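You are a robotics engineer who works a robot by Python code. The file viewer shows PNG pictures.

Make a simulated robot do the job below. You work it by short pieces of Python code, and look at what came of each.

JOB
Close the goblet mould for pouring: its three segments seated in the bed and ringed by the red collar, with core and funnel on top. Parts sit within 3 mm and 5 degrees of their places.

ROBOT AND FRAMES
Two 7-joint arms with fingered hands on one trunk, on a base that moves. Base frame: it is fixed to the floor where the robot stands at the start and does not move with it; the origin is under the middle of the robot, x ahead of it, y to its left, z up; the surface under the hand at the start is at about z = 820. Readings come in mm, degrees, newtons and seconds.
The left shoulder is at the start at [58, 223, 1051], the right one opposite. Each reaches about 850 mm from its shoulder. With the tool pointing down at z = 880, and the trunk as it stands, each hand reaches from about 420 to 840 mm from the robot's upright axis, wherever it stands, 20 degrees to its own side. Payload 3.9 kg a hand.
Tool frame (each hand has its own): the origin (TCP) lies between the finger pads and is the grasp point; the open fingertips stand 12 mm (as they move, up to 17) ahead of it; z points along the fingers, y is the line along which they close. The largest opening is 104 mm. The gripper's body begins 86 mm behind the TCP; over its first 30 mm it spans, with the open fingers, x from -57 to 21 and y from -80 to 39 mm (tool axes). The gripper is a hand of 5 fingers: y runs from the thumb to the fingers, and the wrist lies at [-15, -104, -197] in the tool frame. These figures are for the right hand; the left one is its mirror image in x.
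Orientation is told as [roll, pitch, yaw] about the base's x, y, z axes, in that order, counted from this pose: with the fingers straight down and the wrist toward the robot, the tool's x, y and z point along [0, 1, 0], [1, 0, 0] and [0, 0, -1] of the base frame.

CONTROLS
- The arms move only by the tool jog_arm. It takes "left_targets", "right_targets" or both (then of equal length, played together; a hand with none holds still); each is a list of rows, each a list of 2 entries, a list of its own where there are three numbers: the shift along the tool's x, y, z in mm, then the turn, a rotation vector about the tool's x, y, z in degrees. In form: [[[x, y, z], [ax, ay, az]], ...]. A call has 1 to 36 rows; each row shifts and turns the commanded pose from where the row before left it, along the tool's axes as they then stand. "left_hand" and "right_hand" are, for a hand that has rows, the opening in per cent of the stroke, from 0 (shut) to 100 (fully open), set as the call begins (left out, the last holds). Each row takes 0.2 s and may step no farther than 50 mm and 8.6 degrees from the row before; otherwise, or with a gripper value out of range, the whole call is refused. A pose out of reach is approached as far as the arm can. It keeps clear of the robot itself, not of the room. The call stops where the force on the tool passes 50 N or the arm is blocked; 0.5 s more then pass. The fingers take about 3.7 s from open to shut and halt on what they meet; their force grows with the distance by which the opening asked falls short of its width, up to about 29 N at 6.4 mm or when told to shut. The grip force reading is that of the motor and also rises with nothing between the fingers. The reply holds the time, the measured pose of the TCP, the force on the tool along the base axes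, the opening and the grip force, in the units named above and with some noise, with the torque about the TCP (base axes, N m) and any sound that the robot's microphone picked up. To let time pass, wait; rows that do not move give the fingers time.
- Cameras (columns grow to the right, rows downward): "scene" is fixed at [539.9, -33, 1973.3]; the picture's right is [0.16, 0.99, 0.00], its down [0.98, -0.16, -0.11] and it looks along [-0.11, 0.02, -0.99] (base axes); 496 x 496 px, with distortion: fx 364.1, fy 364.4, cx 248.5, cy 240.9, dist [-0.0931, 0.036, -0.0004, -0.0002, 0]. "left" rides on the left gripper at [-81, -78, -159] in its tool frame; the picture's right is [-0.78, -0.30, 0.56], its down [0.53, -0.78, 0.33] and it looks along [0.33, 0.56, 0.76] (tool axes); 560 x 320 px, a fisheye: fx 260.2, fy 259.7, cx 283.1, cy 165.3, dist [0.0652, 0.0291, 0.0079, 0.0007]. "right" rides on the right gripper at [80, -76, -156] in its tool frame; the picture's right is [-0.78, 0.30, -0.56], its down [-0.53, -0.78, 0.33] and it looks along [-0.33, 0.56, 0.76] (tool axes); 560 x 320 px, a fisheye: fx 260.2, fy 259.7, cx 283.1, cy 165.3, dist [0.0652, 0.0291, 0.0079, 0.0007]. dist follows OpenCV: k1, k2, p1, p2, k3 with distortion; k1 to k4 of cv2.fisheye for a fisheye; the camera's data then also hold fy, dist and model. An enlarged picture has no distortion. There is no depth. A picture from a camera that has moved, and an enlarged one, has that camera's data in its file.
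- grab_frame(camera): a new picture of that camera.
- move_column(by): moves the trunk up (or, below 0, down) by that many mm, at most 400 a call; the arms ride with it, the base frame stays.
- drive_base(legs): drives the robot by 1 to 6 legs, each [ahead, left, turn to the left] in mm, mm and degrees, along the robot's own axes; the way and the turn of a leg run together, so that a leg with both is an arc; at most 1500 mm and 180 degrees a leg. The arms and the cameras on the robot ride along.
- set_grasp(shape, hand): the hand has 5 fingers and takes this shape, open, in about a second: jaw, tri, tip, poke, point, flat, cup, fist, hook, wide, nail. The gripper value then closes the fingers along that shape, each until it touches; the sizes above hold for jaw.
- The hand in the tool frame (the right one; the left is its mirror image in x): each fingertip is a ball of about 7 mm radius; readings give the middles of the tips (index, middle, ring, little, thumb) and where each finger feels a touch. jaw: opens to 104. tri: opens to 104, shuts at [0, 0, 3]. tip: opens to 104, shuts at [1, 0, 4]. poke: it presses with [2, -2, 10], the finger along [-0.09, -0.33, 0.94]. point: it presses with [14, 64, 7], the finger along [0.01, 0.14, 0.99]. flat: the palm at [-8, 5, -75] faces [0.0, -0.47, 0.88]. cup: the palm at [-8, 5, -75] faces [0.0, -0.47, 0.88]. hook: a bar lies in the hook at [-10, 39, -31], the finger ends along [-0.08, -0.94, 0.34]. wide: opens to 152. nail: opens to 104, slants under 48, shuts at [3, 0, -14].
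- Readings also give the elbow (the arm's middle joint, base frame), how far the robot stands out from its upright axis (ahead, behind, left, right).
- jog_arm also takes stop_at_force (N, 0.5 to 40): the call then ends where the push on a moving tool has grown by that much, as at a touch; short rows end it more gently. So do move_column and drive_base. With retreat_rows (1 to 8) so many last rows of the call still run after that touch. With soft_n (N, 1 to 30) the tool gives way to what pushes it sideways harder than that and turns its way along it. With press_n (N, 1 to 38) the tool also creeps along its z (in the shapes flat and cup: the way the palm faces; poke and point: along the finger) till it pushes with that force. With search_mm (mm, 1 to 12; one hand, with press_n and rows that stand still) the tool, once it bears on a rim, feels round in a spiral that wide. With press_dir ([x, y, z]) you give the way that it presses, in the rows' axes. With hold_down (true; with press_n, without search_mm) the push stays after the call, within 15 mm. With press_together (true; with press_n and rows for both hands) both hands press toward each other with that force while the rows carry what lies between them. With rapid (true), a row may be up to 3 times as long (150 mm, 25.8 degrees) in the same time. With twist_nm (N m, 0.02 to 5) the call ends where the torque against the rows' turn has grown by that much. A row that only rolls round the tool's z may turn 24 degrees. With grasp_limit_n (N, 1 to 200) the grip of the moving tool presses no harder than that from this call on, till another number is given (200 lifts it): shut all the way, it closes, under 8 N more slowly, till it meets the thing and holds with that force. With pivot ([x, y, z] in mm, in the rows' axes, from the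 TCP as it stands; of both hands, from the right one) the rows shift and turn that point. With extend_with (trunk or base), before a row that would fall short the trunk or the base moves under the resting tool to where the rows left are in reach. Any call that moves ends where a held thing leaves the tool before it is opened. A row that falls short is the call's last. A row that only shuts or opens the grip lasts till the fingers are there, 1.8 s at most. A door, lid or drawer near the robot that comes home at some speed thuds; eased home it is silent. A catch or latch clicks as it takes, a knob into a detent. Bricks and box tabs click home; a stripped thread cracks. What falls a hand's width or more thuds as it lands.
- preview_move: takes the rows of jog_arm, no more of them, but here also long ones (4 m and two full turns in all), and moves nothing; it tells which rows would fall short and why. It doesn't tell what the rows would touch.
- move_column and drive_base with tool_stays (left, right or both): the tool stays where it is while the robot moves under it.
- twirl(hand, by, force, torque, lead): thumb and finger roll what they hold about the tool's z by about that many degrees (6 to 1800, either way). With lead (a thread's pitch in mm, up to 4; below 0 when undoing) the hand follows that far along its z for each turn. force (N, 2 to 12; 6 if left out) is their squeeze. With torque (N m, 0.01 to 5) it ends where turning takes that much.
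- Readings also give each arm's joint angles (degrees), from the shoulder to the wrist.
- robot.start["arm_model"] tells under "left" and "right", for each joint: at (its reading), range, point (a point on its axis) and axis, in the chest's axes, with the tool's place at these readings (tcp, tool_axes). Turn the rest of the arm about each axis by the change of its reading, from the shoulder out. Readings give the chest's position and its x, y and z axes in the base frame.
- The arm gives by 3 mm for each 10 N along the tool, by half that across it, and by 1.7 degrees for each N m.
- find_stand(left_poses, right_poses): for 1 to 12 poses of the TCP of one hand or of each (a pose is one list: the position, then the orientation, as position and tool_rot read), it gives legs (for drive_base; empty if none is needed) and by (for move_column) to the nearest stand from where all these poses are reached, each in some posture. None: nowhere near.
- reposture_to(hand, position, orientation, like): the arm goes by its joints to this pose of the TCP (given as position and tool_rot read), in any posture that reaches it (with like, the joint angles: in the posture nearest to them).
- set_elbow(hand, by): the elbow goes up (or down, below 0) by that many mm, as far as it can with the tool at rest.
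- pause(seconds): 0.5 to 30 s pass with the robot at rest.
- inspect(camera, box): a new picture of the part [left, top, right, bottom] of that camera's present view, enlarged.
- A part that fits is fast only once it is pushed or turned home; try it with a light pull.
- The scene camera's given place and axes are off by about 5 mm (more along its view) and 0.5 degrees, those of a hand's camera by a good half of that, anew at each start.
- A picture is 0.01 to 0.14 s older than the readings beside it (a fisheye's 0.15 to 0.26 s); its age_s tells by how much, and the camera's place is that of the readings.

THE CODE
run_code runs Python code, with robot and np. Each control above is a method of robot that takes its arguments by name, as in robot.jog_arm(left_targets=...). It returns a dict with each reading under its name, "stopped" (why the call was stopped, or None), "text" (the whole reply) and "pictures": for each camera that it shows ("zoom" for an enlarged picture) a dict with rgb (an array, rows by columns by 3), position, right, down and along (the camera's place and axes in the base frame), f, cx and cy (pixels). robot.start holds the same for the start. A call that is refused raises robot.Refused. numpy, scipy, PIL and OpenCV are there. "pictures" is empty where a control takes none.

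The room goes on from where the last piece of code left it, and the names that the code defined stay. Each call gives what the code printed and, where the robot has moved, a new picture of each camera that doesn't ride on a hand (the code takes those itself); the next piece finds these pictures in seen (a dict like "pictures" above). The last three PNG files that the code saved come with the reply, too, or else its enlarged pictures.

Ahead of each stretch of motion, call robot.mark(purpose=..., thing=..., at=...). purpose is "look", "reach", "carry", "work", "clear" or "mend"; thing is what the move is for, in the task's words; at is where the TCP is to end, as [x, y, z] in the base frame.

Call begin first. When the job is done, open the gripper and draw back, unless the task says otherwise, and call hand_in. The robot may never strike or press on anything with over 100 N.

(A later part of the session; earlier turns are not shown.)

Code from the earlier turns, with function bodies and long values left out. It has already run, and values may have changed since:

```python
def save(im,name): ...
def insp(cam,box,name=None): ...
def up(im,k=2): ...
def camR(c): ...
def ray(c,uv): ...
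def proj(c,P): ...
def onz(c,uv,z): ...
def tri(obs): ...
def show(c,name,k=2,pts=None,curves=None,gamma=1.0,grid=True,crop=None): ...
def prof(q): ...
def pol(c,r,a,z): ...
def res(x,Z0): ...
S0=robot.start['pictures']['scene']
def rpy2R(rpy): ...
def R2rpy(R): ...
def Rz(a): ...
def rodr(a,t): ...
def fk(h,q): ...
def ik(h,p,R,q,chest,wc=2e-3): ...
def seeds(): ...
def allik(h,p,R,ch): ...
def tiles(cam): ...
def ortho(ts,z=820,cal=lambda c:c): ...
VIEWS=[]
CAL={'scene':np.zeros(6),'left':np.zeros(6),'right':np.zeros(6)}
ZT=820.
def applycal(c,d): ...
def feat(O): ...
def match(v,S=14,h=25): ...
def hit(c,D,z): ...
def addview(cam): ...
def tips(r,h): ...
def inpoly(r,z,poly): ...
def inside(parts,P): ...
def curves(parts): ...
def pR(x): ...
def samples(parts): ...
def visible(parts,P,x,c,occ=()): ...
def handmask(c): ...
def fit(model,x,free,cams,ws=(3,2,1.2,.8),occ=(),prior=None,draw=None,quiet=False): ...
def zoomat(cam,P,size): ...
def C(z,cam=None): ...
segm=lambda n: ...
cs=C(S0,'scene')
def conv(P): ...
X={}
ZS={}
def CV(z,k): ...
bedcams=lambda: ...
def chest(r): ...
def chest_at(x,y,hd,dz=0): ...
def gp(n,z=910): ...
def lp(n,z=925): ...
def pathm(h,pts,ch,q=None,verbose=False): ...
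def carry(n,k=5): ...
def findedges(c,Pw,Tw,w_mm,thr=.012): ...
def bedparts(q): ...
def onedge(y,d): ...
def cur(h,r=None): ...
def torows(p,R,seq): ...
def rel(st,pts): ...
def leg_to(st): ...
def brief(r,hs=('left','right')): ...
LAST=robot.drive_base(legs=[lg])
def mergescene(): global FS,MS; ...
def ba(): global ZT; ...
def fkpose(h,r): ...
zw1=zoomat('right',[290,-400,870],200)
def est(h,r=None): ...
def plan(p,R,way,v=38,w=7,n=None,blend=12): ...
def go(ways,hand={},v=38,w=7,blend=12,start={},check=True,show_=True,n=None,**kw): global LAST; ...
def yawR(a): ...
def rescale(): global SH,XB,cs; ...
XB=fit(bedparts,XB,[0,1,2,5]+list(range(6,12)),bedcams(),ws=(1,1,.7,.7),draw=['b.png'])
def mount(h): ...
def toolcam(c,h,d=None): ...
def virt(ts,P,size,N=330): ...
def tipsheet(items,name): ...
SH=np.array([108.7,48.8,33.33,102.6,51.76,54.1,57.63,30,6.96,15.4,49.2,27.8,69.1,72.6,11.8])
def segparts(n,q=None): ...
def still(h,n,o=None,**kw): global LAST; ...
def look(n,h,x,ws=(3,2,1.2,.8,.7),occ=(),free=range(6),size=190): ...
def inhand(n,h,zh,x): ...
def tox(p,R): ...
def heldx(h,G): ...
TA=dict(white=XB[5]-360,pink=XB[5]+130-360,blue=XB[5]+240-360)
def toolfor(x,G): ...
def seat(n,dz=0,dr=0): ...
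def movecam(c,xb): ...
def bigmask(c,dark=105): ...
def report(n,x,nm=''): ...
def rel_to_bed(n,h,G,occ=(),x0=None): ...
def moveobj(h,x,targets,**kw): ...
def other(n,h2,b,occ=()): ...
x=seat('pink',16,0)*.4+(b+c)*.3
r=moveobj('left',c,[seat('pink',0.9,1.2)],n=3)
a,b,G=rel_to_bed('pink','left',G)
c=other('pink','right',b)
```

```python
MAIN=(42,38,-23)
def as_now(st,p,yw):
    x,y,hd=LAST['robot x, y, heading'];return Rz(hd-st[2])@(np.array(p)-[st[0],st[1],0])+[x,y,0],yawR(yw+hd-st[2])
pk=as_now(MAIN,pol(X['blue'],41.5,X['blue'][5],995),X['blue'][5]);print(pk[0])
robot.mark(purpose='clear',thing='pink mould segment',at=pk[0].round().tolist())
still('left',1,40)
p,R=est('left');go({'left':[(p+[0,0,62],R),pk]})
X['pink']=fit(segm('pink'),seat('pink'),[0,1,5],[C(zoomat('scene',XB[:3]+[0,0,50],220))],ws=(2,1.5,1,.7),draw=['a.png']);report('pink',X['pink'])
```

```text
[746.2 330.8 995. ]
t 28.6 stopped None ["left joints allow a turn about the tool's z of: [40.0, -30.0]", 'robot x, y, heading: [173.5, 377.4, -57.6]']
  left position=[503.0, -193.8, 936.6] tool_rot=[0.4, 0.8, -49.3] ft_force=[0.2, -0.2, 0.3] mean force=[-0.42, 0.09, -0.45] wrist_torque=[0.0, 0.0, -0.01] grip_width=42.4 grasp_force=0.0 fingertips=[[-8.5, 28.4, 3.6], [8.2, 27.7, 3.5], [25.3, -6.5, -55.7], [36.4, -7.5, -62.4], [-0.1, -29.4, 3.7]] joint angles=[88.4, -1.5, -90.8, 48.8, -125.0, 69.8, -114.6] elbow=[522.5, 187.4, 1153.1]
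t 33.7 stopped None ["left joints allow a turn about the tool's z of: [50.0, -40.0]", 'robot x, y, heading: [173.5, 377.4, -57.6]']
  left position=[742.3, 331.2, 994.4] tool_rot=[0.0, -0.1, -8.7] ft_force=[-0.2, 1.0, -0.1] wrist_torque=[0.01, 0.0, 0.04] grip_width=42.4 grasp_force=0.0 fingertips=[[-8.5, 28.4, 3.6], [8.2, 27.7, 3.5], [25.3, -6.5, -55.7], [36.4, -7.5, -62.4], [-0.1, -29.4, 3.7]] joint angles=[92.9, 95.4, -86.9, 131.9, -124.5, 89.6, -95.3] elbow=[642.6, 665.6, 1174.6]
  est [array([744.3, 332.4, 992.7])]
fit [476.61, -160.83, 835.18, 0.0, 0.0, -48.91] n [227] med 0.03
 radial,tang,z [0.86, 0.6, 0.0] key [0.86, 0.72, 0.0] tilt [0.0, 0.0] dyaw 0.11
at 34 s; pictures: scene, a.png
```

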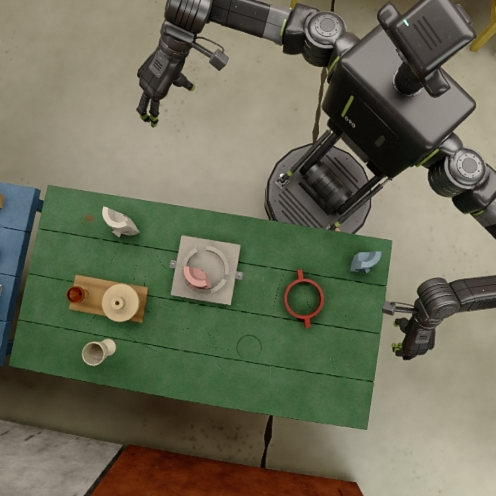

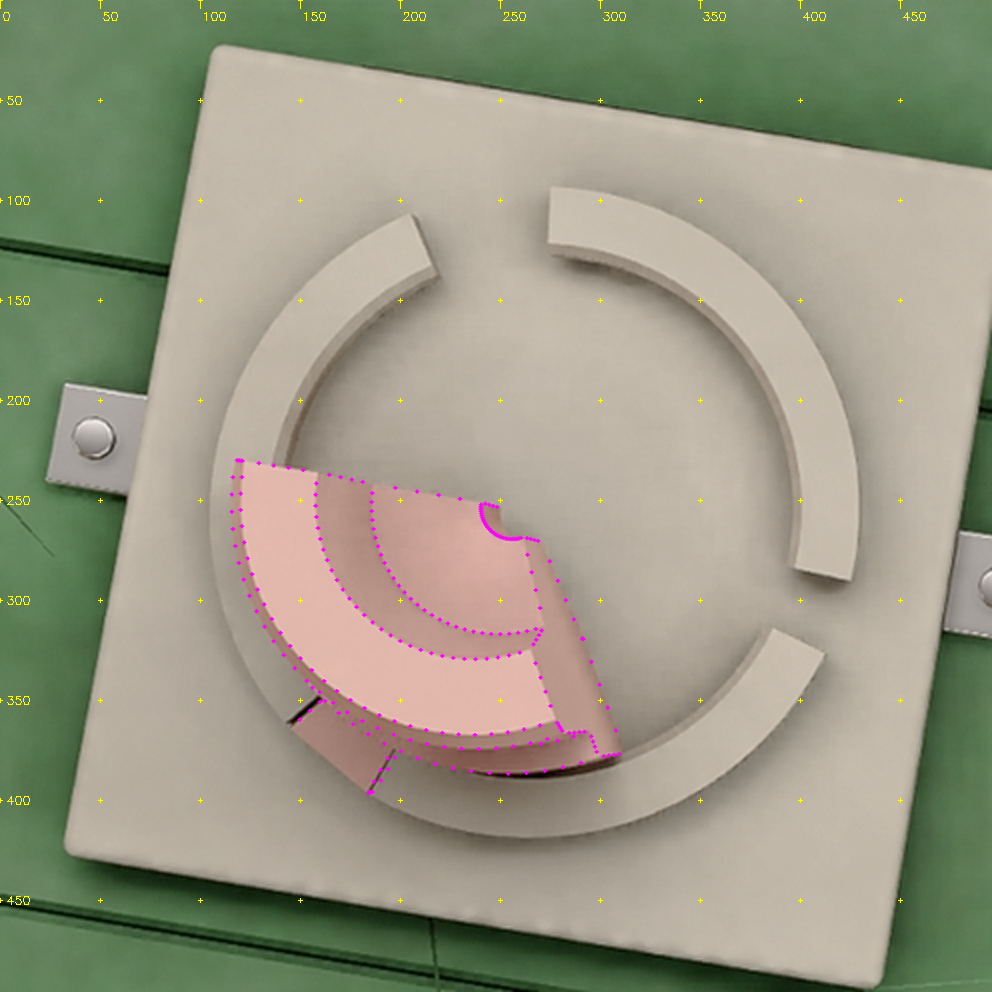

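```python
def gp(n,z=916): return pol(X[n],41.5,X[n][5],z),X[n][5]
def lp(n,z=933): return pol(XB,41.5,TA[n],z),TA[n]
def carry(n,k=5):
    (a,ya),(b,yb)=gp(n,965),lp(n,965);return [gp(n)]+[(a+(b-a)*t,ya+(yb-ya)*t) for t in np.linspace(0,1,k)]+[lp(n)]
t=robot.preview_move(right_targets=torows(*est('right'),[as_now(MAIN,*q) for q in [gp('white',980)]+carry('white',8)]))['text'];print(t)
assert t.startswith('every')
robot.mark(purpose='reach',thing='white mould segment',at=gp('white')[0].round().tolist())
LAST=robot.drive_base(legs=[leg_to(MAIN)]);brief(LAST)
addview('left');addview('right')
g,yw=gp('white')
go({'right':[(g+[0,0,42],yawR(yw))]},hand={'right':42},v=28)
addview('right');ba()
for v in VIEWS:
    h=v['cam'];p,R=cur(h,v['r']);pf,Rf=fkpose(h,v['r']);c=v['t'][0];cc=applycal(c,CAL[h]+v['n'])
    print(h,'cam-fk',R.T@(c['position']-pf),'true-fk',R.T@(cc['position']-pf),'read-fk',R.T@(p-pf))
```

```text
every row is in reach
right fingertips at the last pose, as now bent (base frame): [[329.0, 15.0, 931.0], [339.0, 30.0, 930.0], [403.0, 7.0, 990.0], [411.0, 16.0, 996.0], [433.0, -43.0, 932.0]]
t 36.7 stopped None ['robot x, y, heading: [39.2, 36.7, -23.4]']
  left position=[535.7, 321.0, 995.0] tool_rot=[0.0, -0.2, 25.8] ft_force=[-0.1, -0.3, -0.2] wrist_torque=[-0.01, 0.0, 0.03] grip_width=42.4 grasp_force=0.0 fingertips=[[-8.5, 28.4, 3.6], [8.2, 27.7, 3.5], [25.3, -6.5, -55.7], [36.4, -7.5, -62.4], [-0.1, -29.4, 3.7]] joint angles=[92.9, 95.4, -86.9, 131.8, -124.5, 89.5, -95.4] elbow=[266.5, 538.1, 1176.3]
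  right position=[286.9, -419.2, 1210.0] tool_rot=[-0.1, -0.1, -23.2] ft_force=[0.7, 0.0, 0.3] wrist_torque=[0.01, 0.01, -0.01] grip_width=102.3 grasp_force=0.1 fingertips=[[8.8, 57.9, 2.5], [-8.9, 59.1, 3.4], [-25.2, -8.3, -56.3], [-36.1, -9.3, -62.2], [-0.9, -60.2, 1.9]] joint angles=[90.5, 62.5, -38.6, 112.9, -100.1, 110.8, -139.3] elbow=[11.2, -502.6, 1185.5]
matches 121
matches 244
t 39.9 stopped None ["right joints allow a turn about the tool's z of: [290.0, -50.0]", 'robot x, y, heading: [39.2, 36.7, -23.4]']
  right position=[297.5, -404.5, 957.9] tool_rot=[0.0, 0.1, -46.7] ft_force=[0.2, 0.0, 0.7] wrist_torque=[-0.01, 0.01, -0.02] grip_width=43.3 grasp_force=0.0 fingertips=[[9.5, 28.6, 4.1], [-9.4, 29.5, 4.7], [-25.2, -8.3, -56.3], [-35.8, -8.8, -61.9], [-0.6, -29.0, 3.2]] joint angles=[60.5, 69.2, -58.5, 131.6, -133.6, 92.0, -101.0] elbow=[-38.3, -497.4, 1116.0]
  est [array([ 298.2, -405.1,  959.2])]
matches 125
0 left 192 med err 0.19 [-0.18, -0.32, -0.33, 0.0, 0.01, -0.04]
1 right 217 med err 0.19 [0.9, -0.23, -0.51, 0.02, 0.07, -0.02]
2 left 238 med err 0.20 [-0.92, 0.74, 0.57, -0.07, 0.0, -0.05]
3 right 262 med err 0.21 [-0.39, -0.19, 1.39, 0.01, -0.01, 0.04]
4 left 278 med err 0.18 [0.99, -1.28, -0.66, 0.01, -0.0, 0.03]
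5 right 243 med err 0.18 [0.6, -0.56, -0.42, -0.04, -0.05, 0.08]
6 left 156 med err 0.16 [-1.27, 0.09, 0.62, -0.03, -0.03, -0.01]
7 left 121 med err 0.17 [1.65, 0.79, -0.09, 0.08, 0.02, 0.04]
8 right 244 med err 0.18 [-0.44, -0.34, 0.54, 0.08, 0.01, -0.07]
9 right 125 med err 0.20 [-0.77, 1.4, -1.62, -0.07, -0.03, -0.05]
scene [-2.23, -1.82, 10.09, -0.06, -0.03, 0.37] +- [0.56, 0.6, 1.89, 0.02, 0.02, 0.08]
left [3.42, 0.37, 1.38, -0.12, -0.02, -0.23] +- [1.0, 0.72, 1.29, 0.06, 0.04, 0.07]
right [-1.3, 1.15, -7.97, -0.04, -0.15, -0.25] +- [1.07, 0.8, 1.31, 0.06, 0.04, 0.07]
table 817.7361304586306 1.720740215717156
left cam-fk [ -80.6  -76.8 -157.5] true-fk [ -82.7  -77.2 -154.9] read-fk [-0.4  3.1  1.5]
right cam-fk [  79.9  -74.3 -154.4] true-fk [  82.5  -79.8 -160.3] read-fk [0.1 4.1 1.9]
left cam-fk [ -82.7  -76.4 -158. ] true-fk [ -83.4  -76.9 -154.8] read-fk [-0.4  1.6  0.9]
right cam-fk [  78.9  -75.1 -156. ] true-fk [  81.9  -80.  -159.8] read-fk [-2.7  3.2  1.5]
left cam-fk [ -81.5  -75.7 -156.7] true-fk [ -85.1  -75.9 -154. ] read-fk [-0.4  1.5  3. ]
right cam-fk [  78.1  -74.2 -154.7] true-fk [  81.2  -79.5 -160.5] read-fk [-1.2  2.6  0.9]
left cam-fk [ -83.8  -76.3 -159.1] true-fk [ -84.6  -76.2 -156.2] read-fk [-1.   2.2  0.3]
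left cam-fk [ -80.7  -77.4 -160.6] true-fk [ -83.6  -79.1 -156.4] read-fk [-1.   0.5  0.3]
right cam-fk [  78.8  -75.4 -156.1] true-fk [  82.2  -80.7 -160.6] read-fk [0.2 2.  0.9]
right cam-fk [  79.4  -73.6 -155. ] true-fk [  82.9  -81.6 -160.3] read-fk [-0.6  1.7  2.9]
at 40 s; pictures: scene, 233_zoom.png, 234_zoom.png, 235_zoom.png
```

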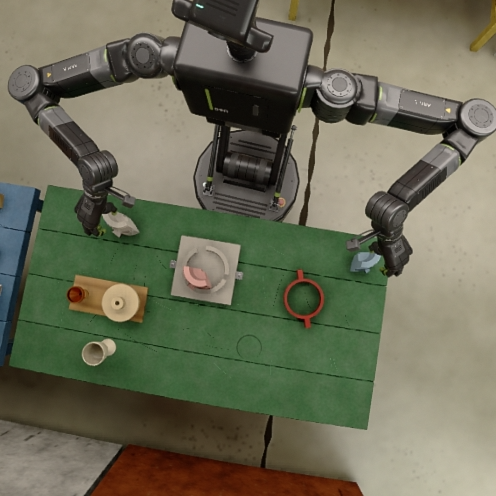

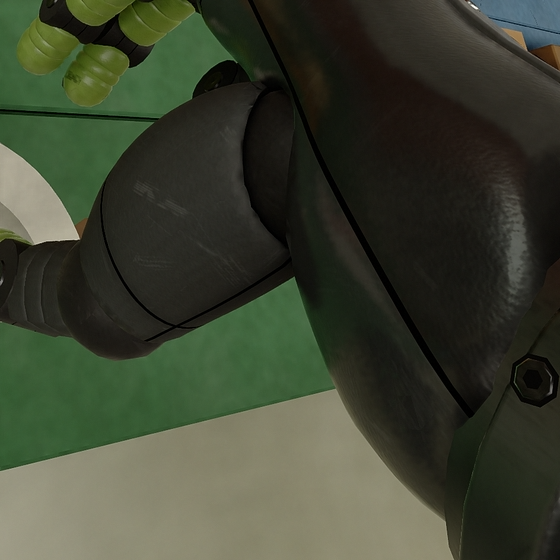

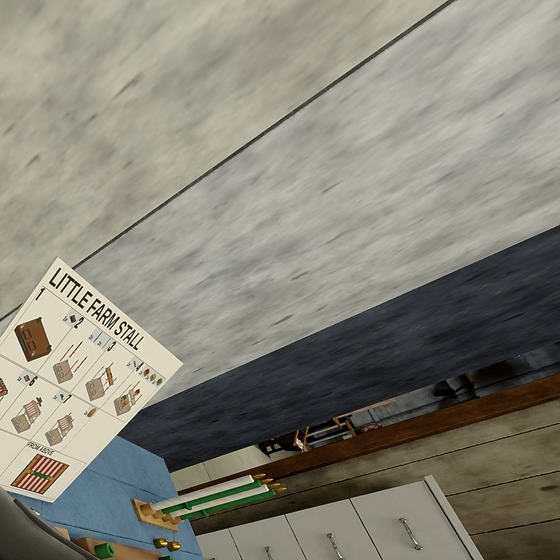

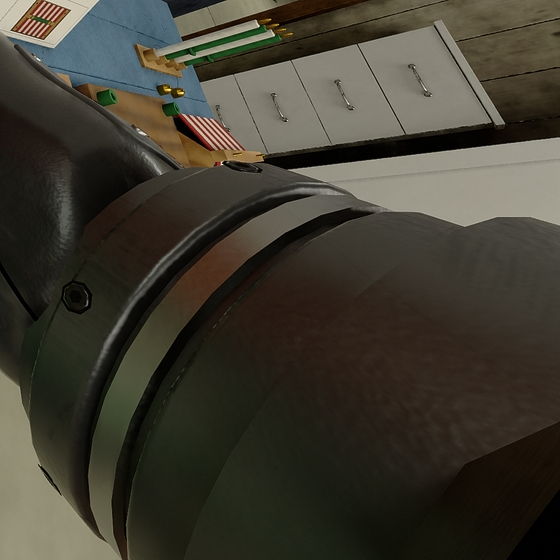

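```python
cs_old=cs;ZT_old=819.9669;cs=C(S0,'scene')
ks=(cs['position'][2]-ZT)/(cs_old['position'][2]-ZT_old);Dg=camR(cs)@camR(cs_old).T;dyaw=np.degrees(np.arctan2(Dg[1,0],Dg[0,0]));print(ks,dyaw)
def rg(x): x=np.array(x,float);x[:3]=cs['position']+ks*Dg@(x[:3]-cs_old['position']);x[5]+=dyaw;return x
SH=SH*ks;XB=rg(XB);XB[6:11]*=ks
for n in X: X[n]=rg(X[n])
XB=fit(bedparts,XB,[0,1,2,5]+list(range(6,12)),bedcams(),ws=(1,1,.7,.7))
TA=dict(white=XB[5]-360,pink=XB[5]+130-360,blue=XB[5]+240-360)
zw2=zoomat('right',pol(X['white'],30,-47,890),190)
X['white']=fit(segm('white'),X['white'],[0,1,2,5],[CV(zw2,9),CV(zw1,5),C(ZS['white'])],ws=(2,1.5,1,.7),draw=['a.png'])
zbl=zoomat('left',pol(X['blue'],30,26,890),190)
X['blue']=fit(segm('blue'),X['blue'],[0,1,2,5],[CV(zbl,7),C(ZS['blue'])],ws=(2,1.5,1,.7),draw=['b.png'])
print(zbl['position'],VIEWS[7]['t'][0]['position'])
tipsheet([(7,[0,1]),(7,[4]),(9,[0,1]),(9,[4]),(8,[0,1]),(8,[4])],'c.png')
```

```text
1.0054507811333617 -0.022405089109857636
fit [474.62, -161.09, 833.03, 0.0, 0.0, 180.96, 58.61, 60.79, 73.8, 12.32, 3.19, 0.73] n [366, 380, 376, 398, 388] med 0.10
fit [268.09, -376.16, 817.59, 0.0, 0.0, -46.87] n [176, 194, 220] med 0.09
fit [501.86, 309.56, 815.58, 0.0, 0.0, 25.7] n [134, 222] med 0.09
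[ 499.7  215.3 1155.6] [ 499.8  215.1 1155.6]
at 40 s; pictures: a.png, b.png, c.png
```

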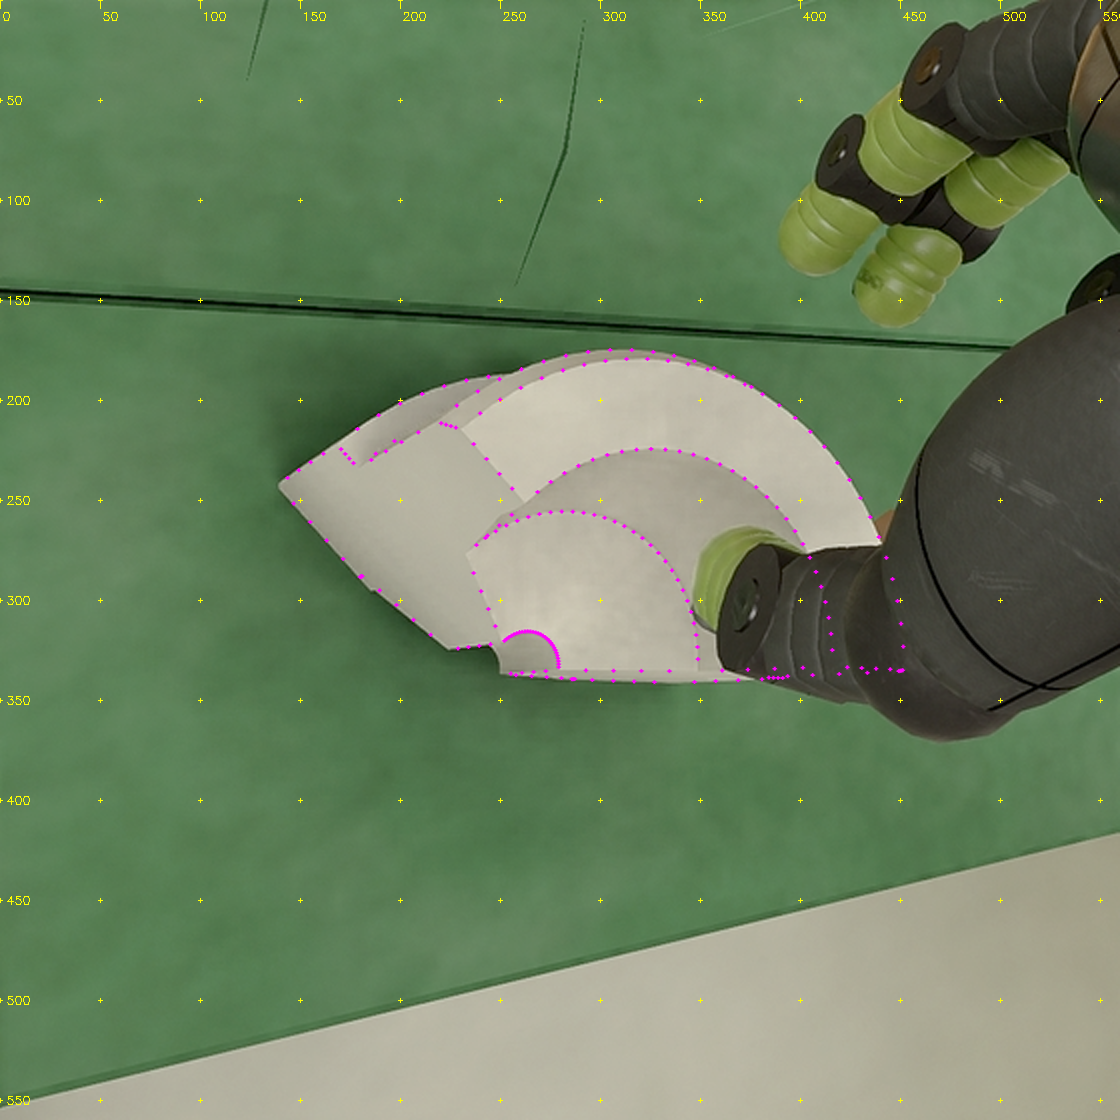

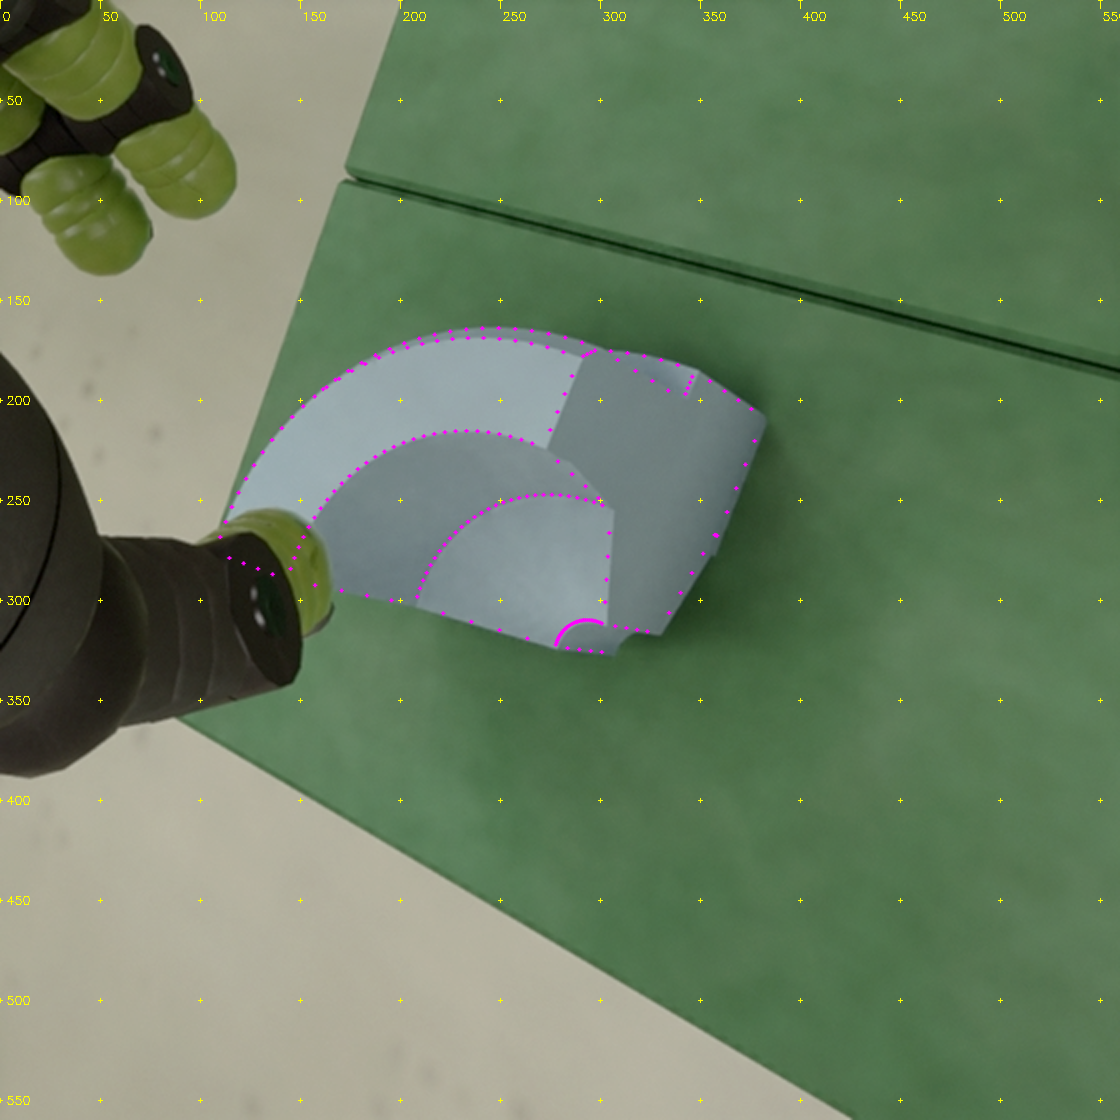

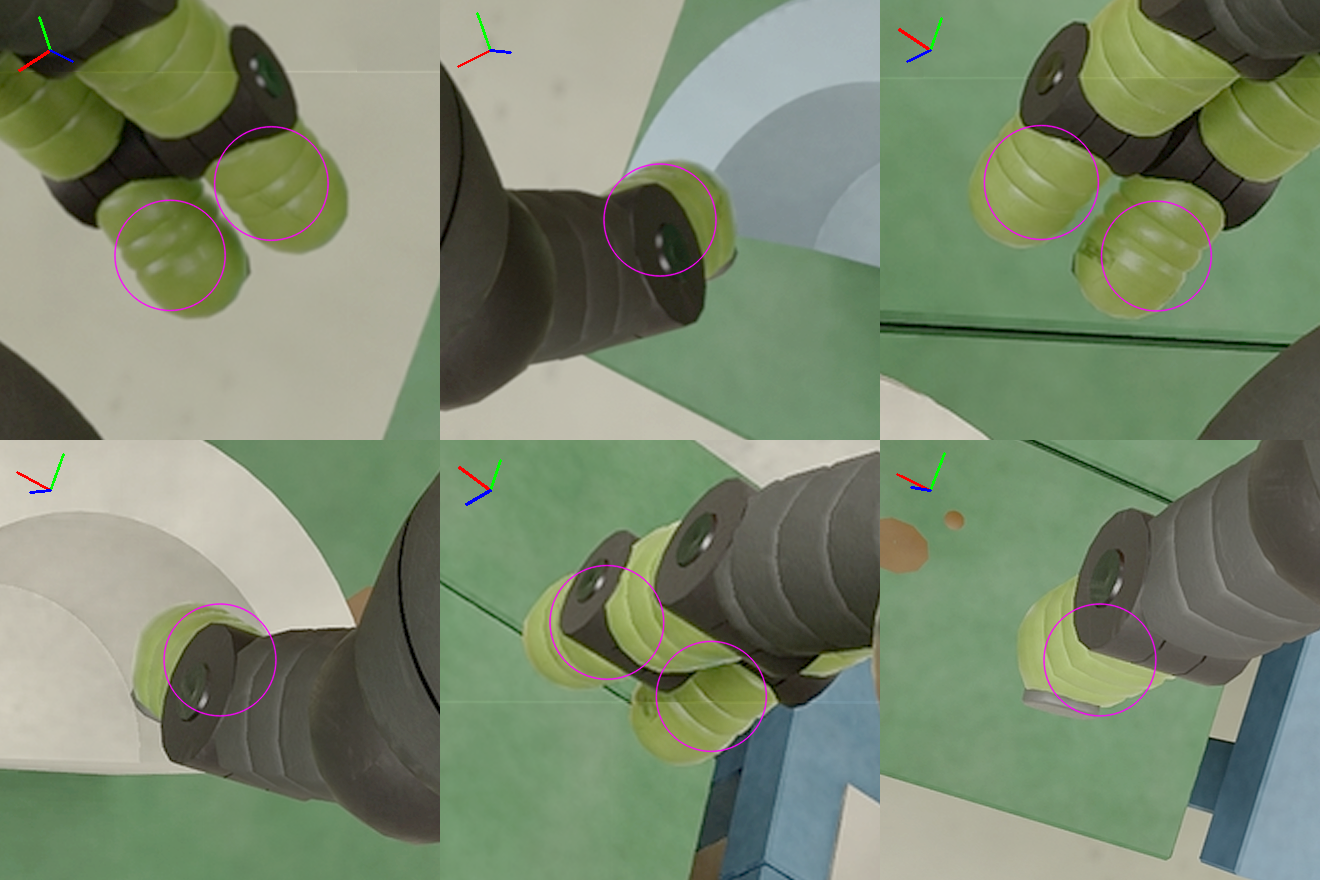

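```python
g,yw=gp('white',915);g=pol(X['white'],42,yw,915);print(g)
r=go({'right':[(g,yawR(yw))]},v=10,stop_at_force=5)
if not r['stopped']: still('right',3,0,grasp_limit_n=22)
a,b,zh,zs=look('white','right',X['white']);G=inhand('white','right',zh,a);print(G[0])
```

```text
[ 296.8 -406.8  915. ]
t 42.3 stopped None ["right joints allow a turn about the tool's z of: [290.0, -50.0]", 'robot x, y, heading: [39.2, 36.7, -23.4]']
  right position=[296.4, -406.3, 913.9] tool_rot=[0.0, 0.1, -46.7] ft_force=[-0.8, -0.2, -0.6] wrist_torque=[0.0, -0.01, 0.05] grip_width=43.3 grasp_force=0.2 fingertips=[[9.5, 28.6, 4.1], [-9.4, 29.5, 4.7], [-25.2, -8.3, -56.3], [-35.8, -8.8, -61.9], [-0.6, -29.0, 3.2]] joint angles=[54.9, 69.3, -61.9, 130.3, -140.5, 86.5, -98.7] elbow=[-46.0, -495.8, 1105.0]
  est [array([ 297.5, -406.2,  914.3])]
t 44.6 stopped None ["right joints allow a turn about the tool's z of: [290.0, -50.0]", 'robot x, y, heading: [39.2, 36.7, -23.4]']
  right position=[296.6, -406.2, 913.9] tool_rot=[0.2, 0.1, -46.6] ft_force=[0.7, -1.4, -0.3] mean force=[0.37, -0.31, 0.24] wrist_torque=[0.03, -0.03, 0.02] grip_width=14.7 grasp_force=16.4 fingertips=[[8.7, 13.2, 4.6], [-9.3, 12.6, 3.0], [-25.4, -7.7, -62.8], [-36.4, -8.0, -67.4], [0.0, -15.8, 2.9]] touch=[[7.9, 8.9, 4.2], [-9.3, 8.7, 4.2], None, None, [-0.8, -11.0, 2.9]] joint angles=[54.9, 69.3, -61.8, 130.3, -140.5, 86.5, -98.7] elbow=[-46.0, -495.8, 1105.0]
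fit [268.85, -375.86, 816.61, -0.26, -0.64, -46.98] n [152] med 0.03
fit [268.27, -375.81, 816.96, -0.35, -0.51, -47.0] n [128] med 0.04
[ -0.4 -41.2  98.5]
at 45 s; pictures: scene, a.png, b.png
```

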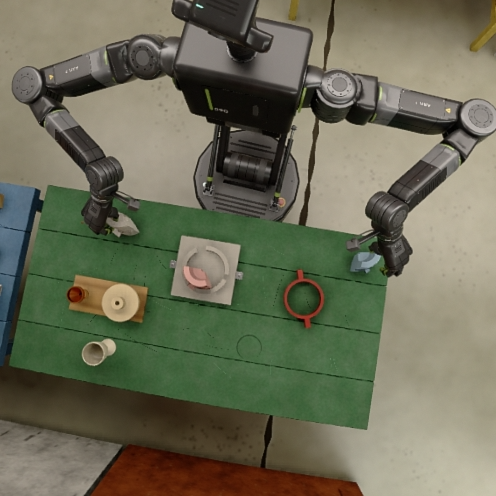

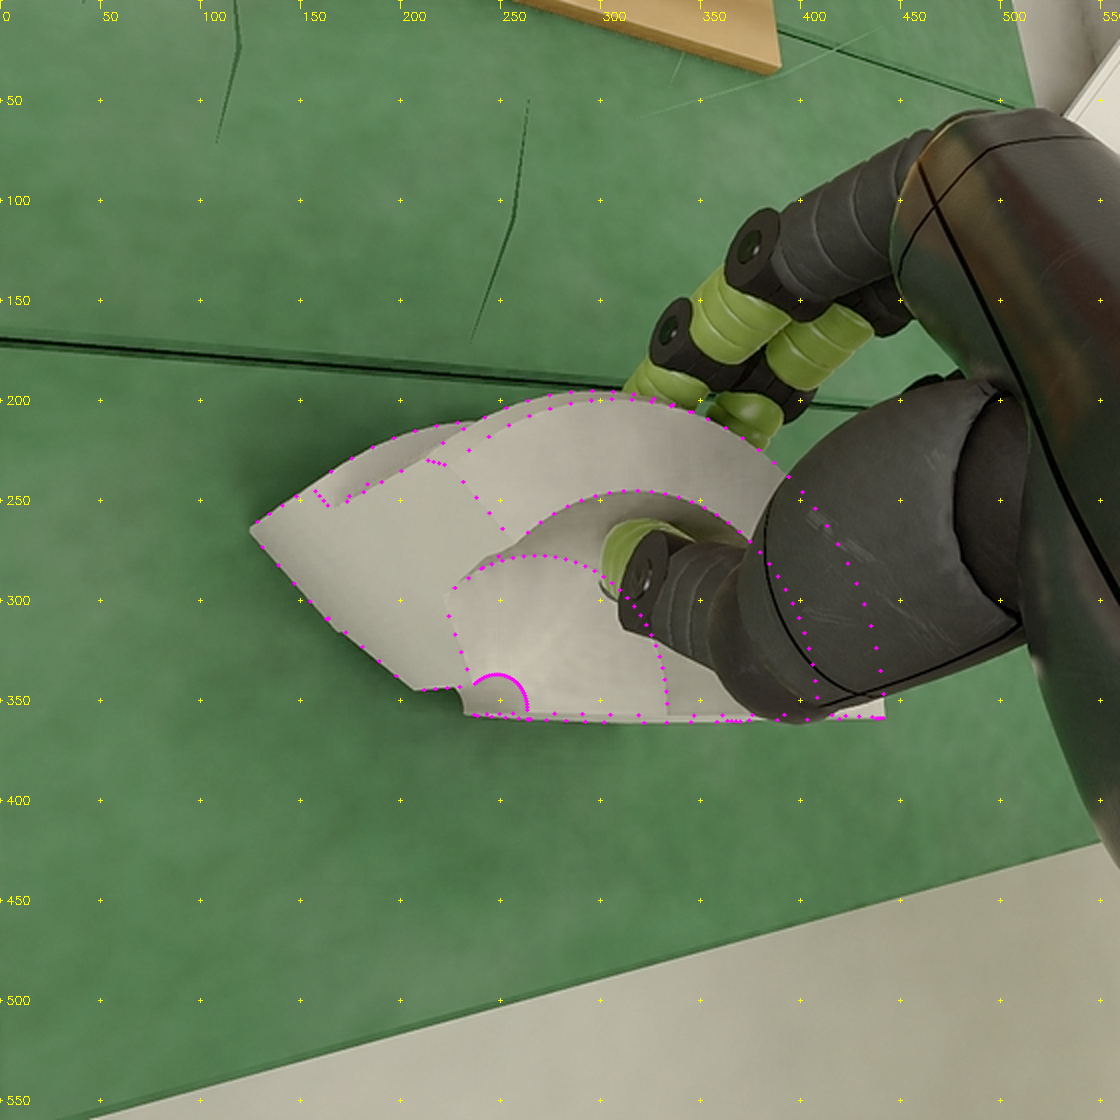

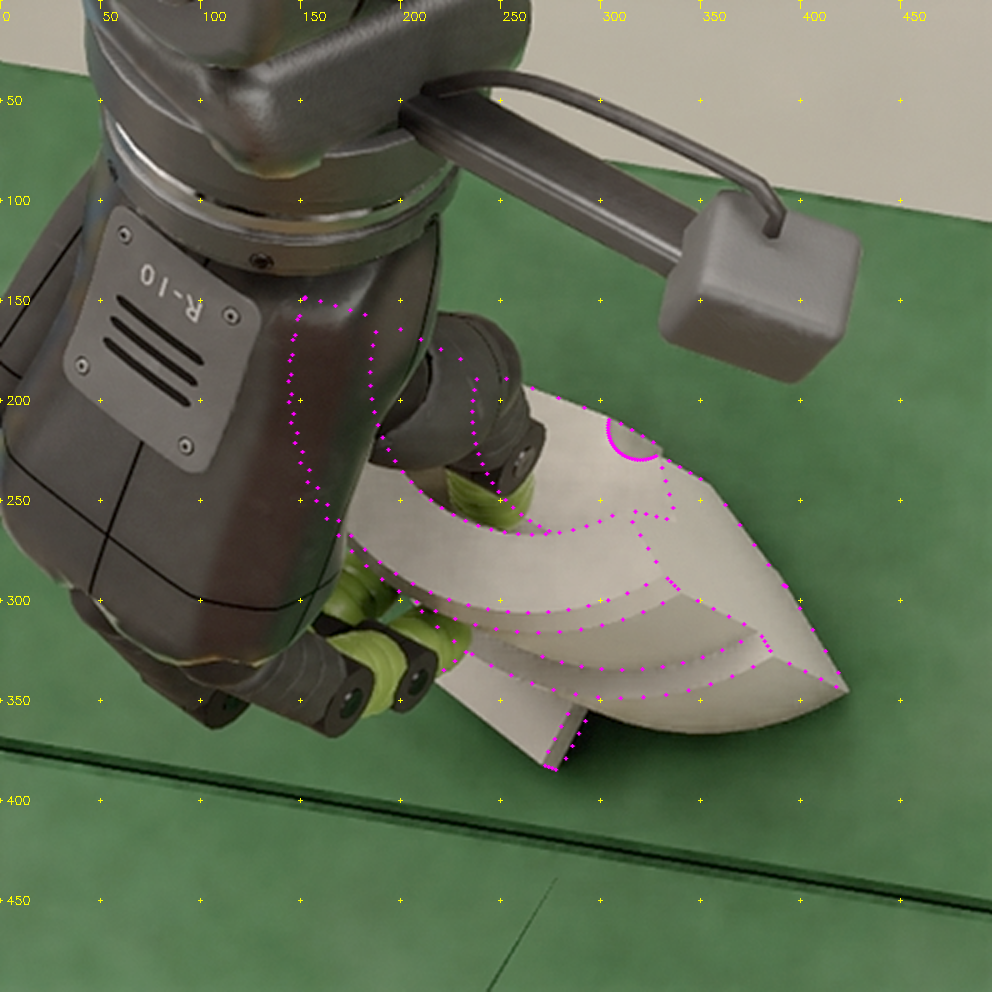

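```python
from scipy.spatial import cKDTree
def surf(parts,x):
    P=[]
    for poly,a0,a1,*_ in parts:
        poly=np.array(poly);rz=np.concatenate([np.linspace(poly[i],poly[(i+1)%len(poly)],max(2,int(np.linalg.norm(poly[i]-poly[(i+1)%len(poly)])/2)+1)) for i in range(len(poly))])
        for a in np.radians(np.linspace(a0,a1,int((a1-a0)/2)+2)): P.append(np.c_[rz[:,0]*np.cos(a),rz[:,0]*np.sin(a),rz[:,1]])
    return np.concatenate(P)@pR(x).T+x[:3]
def clearance(h,way,G,parts,others,**kw):
    T=cKDTree(np.concatenate([surf(*o) for o in others]));return [round(T.query(surf(parts,tox(p+R@G[0],R@G[1]))[::3])[0].min()) for p,R in plan(*est(h),way,**kw)]
G2=(G[0]+[0,0,2],G[1]);p,R=est('right')
way=[(p+[0,0,48],R),toolfor(seat('white',28,45),G2),toolfor(seat('white',22,8),G2)]
print(clearance('right',way,G2,segparts('white'),[(segparts('pink'),X['pink']),(bedparts(XB[6:]),XB)],v=20,w=7))
robot.mark(purpose='carry',thing='white mould segment',at=lp('white')[0].round().tolist())
go({'right':way},v=20,w=7)
OCC=[(segparts('pink'),X['pink'])]
a,b,G=rel_to_bed('white','right',G2,occ=OCC);print(G[0])
```

```text
[172, 172, 171, 164, 151, 139, 128, 117, 107, 98, 90, 82, 72, 63, 54, 45, 37, 30, 23, 19, 16, 16, 15, 13, 11, 9]
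t 50.9 stopped None ["right joints allow a turn about the tool's z of: [140.0, -210.0]", 'robot x, y, heading: [39.2, 36.7, -23.4]']
  right position=[424.5, -163.1, 953.7] tool_rot=[0.1, 0.8, -178.9] ft_force=[-0.4, 0.1, -2.2] wrist_torque=[0.01, 0.04, 0.01] grip_width=12.4 grasp_force=21.4 fingertips=[[8.0, 13.0, 3.1], [-9.1, 12.8, 3.7], [-25.3, -5.5, -65.8], [-37.1, -6.5, -70.6], [0.0, -15.8, 2.9]] touch=[[6.6, 7.5, 3.4], [-8.8, 8.5, 4.8], None, None, [-0.6, -11.0, 2.8]] joint angles=[104.1, 1.3, -116.0, 64.3, -48.2, 103.8, 32.0] elbow=[271.8, -293.8, 1237.2]
  est [array([ 420.5, -161.9,  952.4])]
fit [464.31, -161.86, 854.73, -0.34, 1.64, -179.42] n [143] med 0.06
fit [473.94, -162.02, 832.67, 0.0, 0.0, 181.0, 58.61, 60.79, 73.8, 12.32, 3.19, 0.73] n [144] med 0.03
fit [465.02, -161.03, 855.27, -0.39, 1.64, -179.39] n [142, 23] med 0.08
hand radial,tang,z [9.63, -0.33, 22.06] key [9.61, -0.8, 23.92] tilt [-0.34, 1.64] dyaw -0.41
both radial,tang,z [9.6, -0.22, 22.25] key [9.57, -0.61, 24.11] tilt [-0.39, 1.64] dyaw -0.34
[ -0.8 -39.  100.5]
at 51 s; pictures: scene, c.png, a.png, b.png
```

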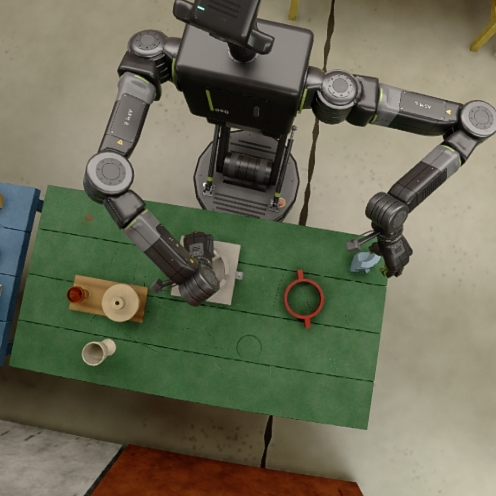

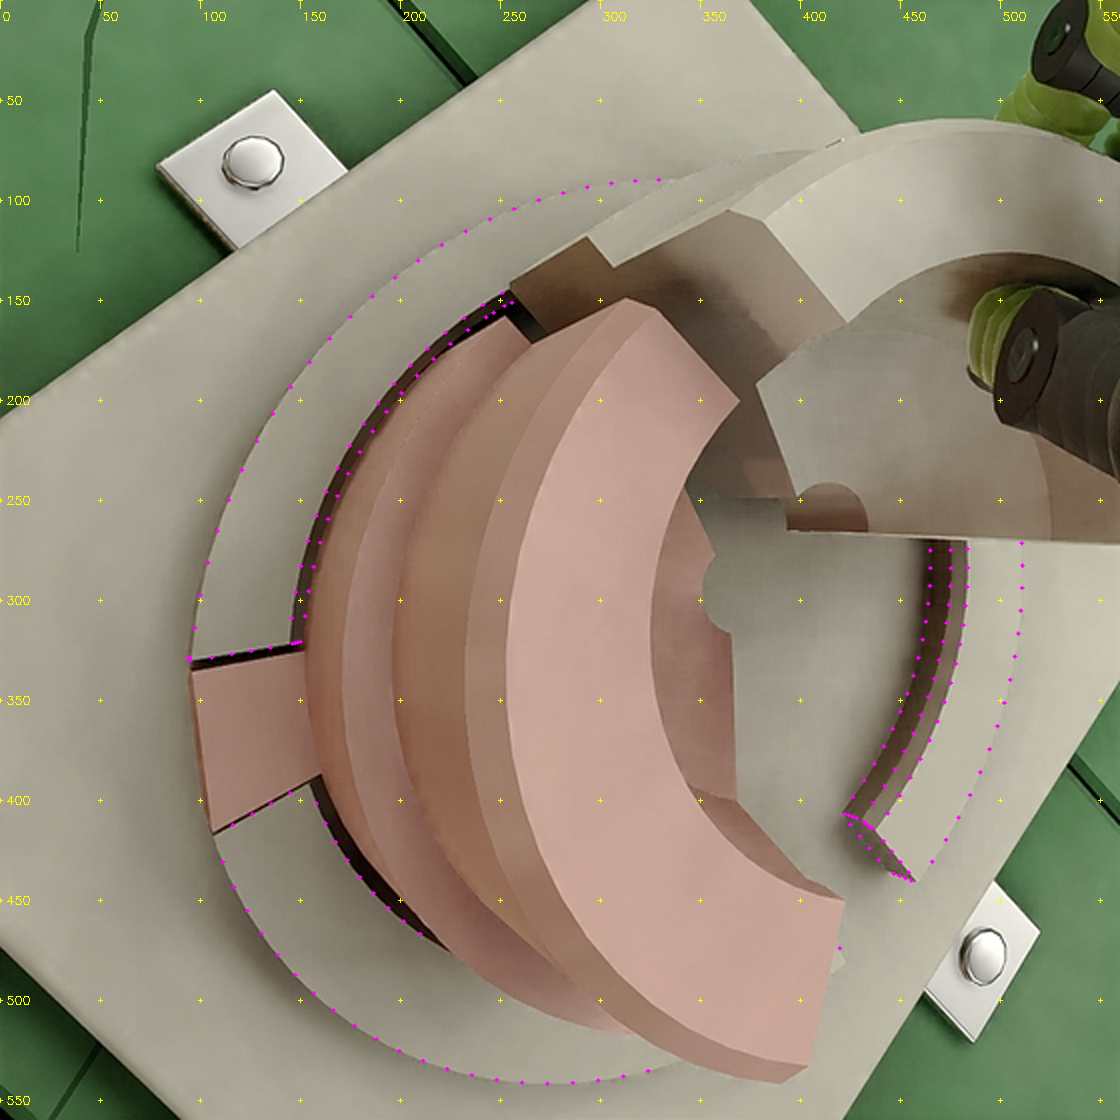

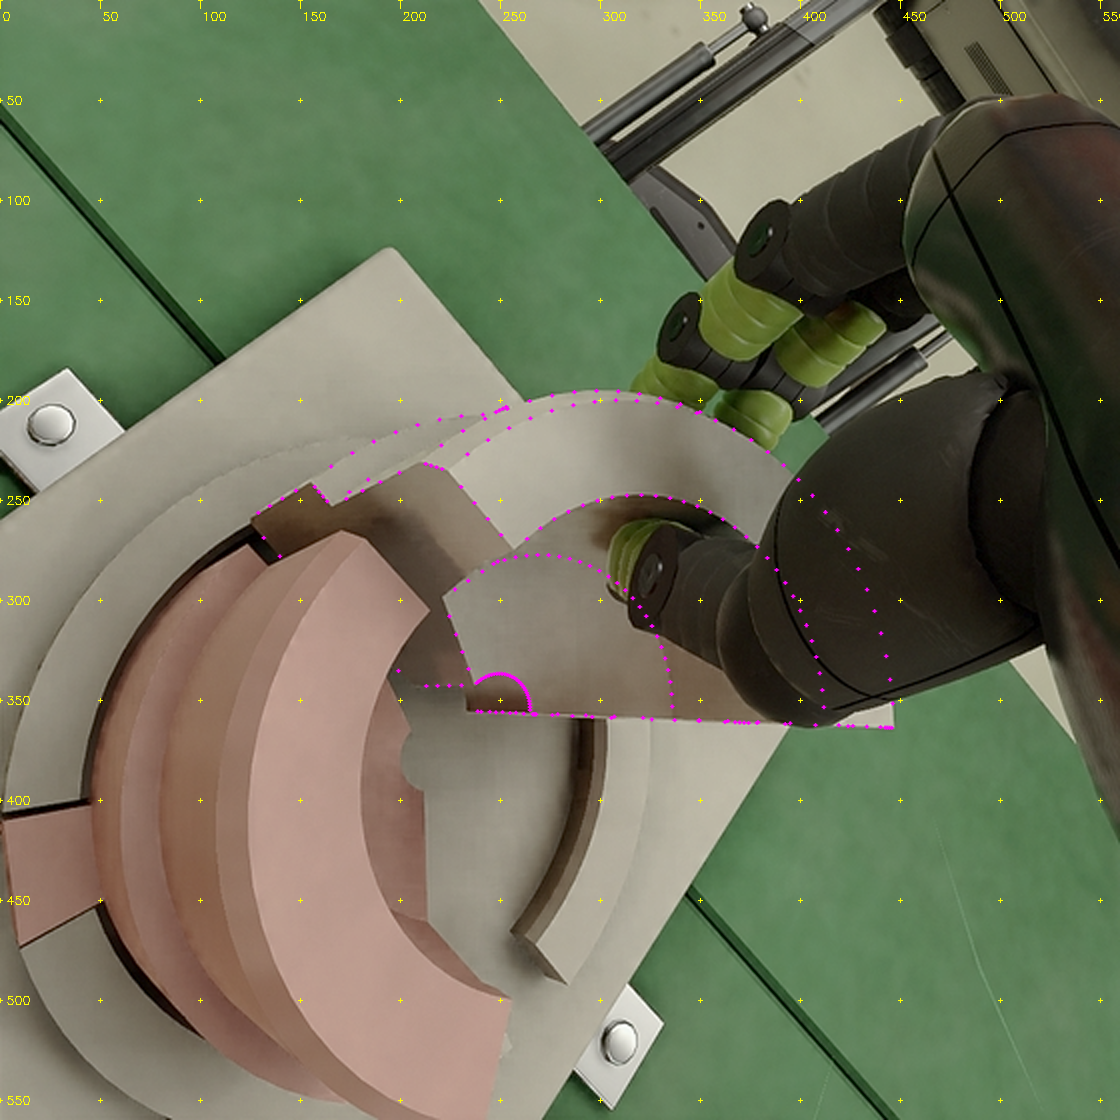

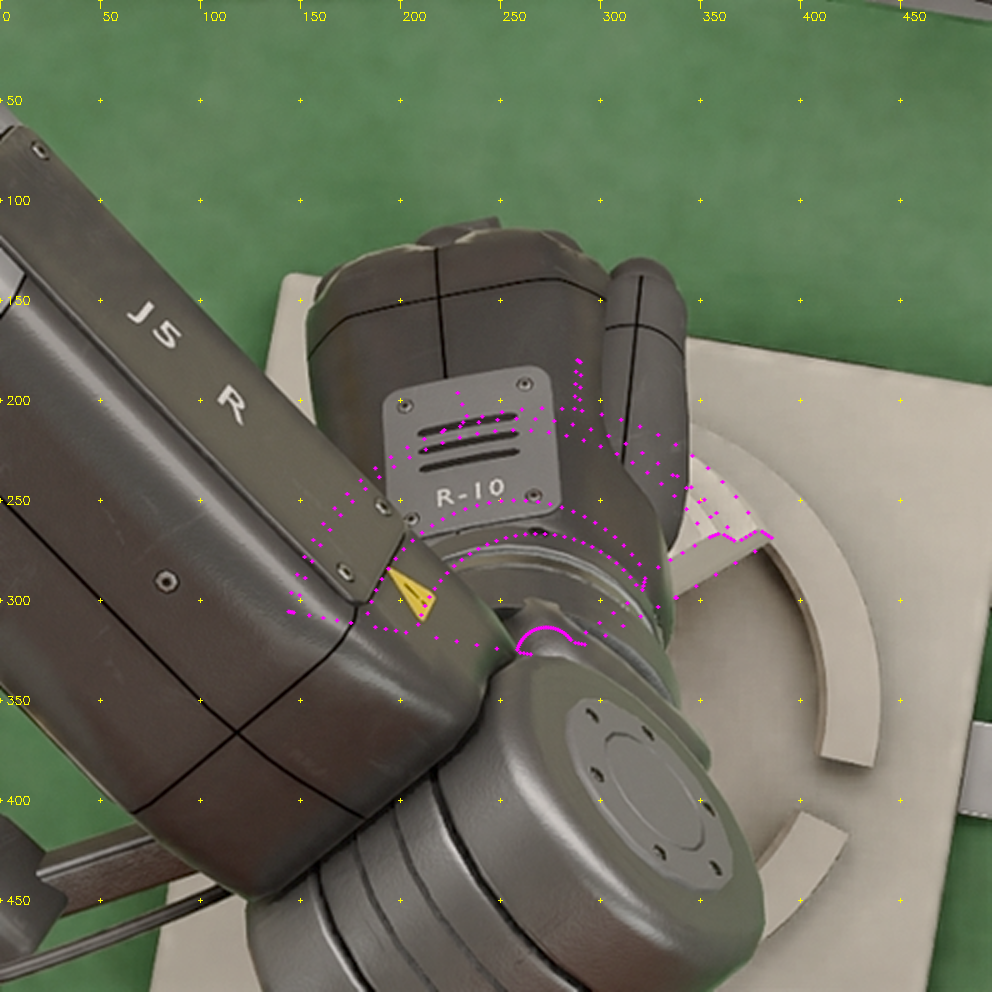

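```python
r=moveobj('right',b,[seat('white',16,1.0)],v=6)
a,b,G=rel_to_bed('white','right',G,occ=OCC);print(G[0])
```

```text
t 52.1 stopped None ["right joints allow a turn about the tool's z of: [130.0, -210.0]", 'robot x, y, heading: [39.2, 36.7, -23.4]']
  right position=[430.2, -164.4, 946.1] tool_rot=[0.0, 2.1, -179.0] ft_force=[0.0, 0.7, -3.7] wrist_torque=[-0.03, 0.03, 0.03] grip_width=12.4 grasp_force=21.2 fingertips=[[8.0, 13.0, 3.1], [-9.1, 12.8, 3.7], [-25.3, -5.5, -65.8], [-37.1, -6.5, -70.6], [0.0, -15.8, 2.9]] touch=[[6.2, 8.7, 3.9], [-8.4, 7.7, 3.8], None, None, [0.2, -10.8, 3.9]] joint angles=[103.5, 1.1, -116.2, 63.6, -49.2, 102.5, 31.4] elbow=[273.7, -291.6, 1229.2]
  est [array([ 426.7, -162.5,  945.2])]
fit [471.71, -160.68, 853.11, -0.23, -0.31, -180.73] n [61] med 0.11
fit [476.63, -161.85, 831.71, 0.0, 0.0, 180.84, 58.61, 60.79, 73.8, 12.32, 3.19, 0.73] n [160] med 0.04
fit [469.21, -159.6, 854.13, 0.08, 0.18, 179.08] n [62, 14] med 0.12
hand radial,tang,z [4.9, -1.25, 21.4] key [4.87, -3.02, 21.05] tilt [-0.23, -0.31] dyaw -1.56
both radial,tang,z [5.39, -1.58, 21.11] key [5.35, -3.7, 21.31] tilt [0.08, 0.18] dyaw -1.87
[ -2.3 -37.5  94.9]
at 52 s; pictures: scene, c.png, a.png, b.png
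```

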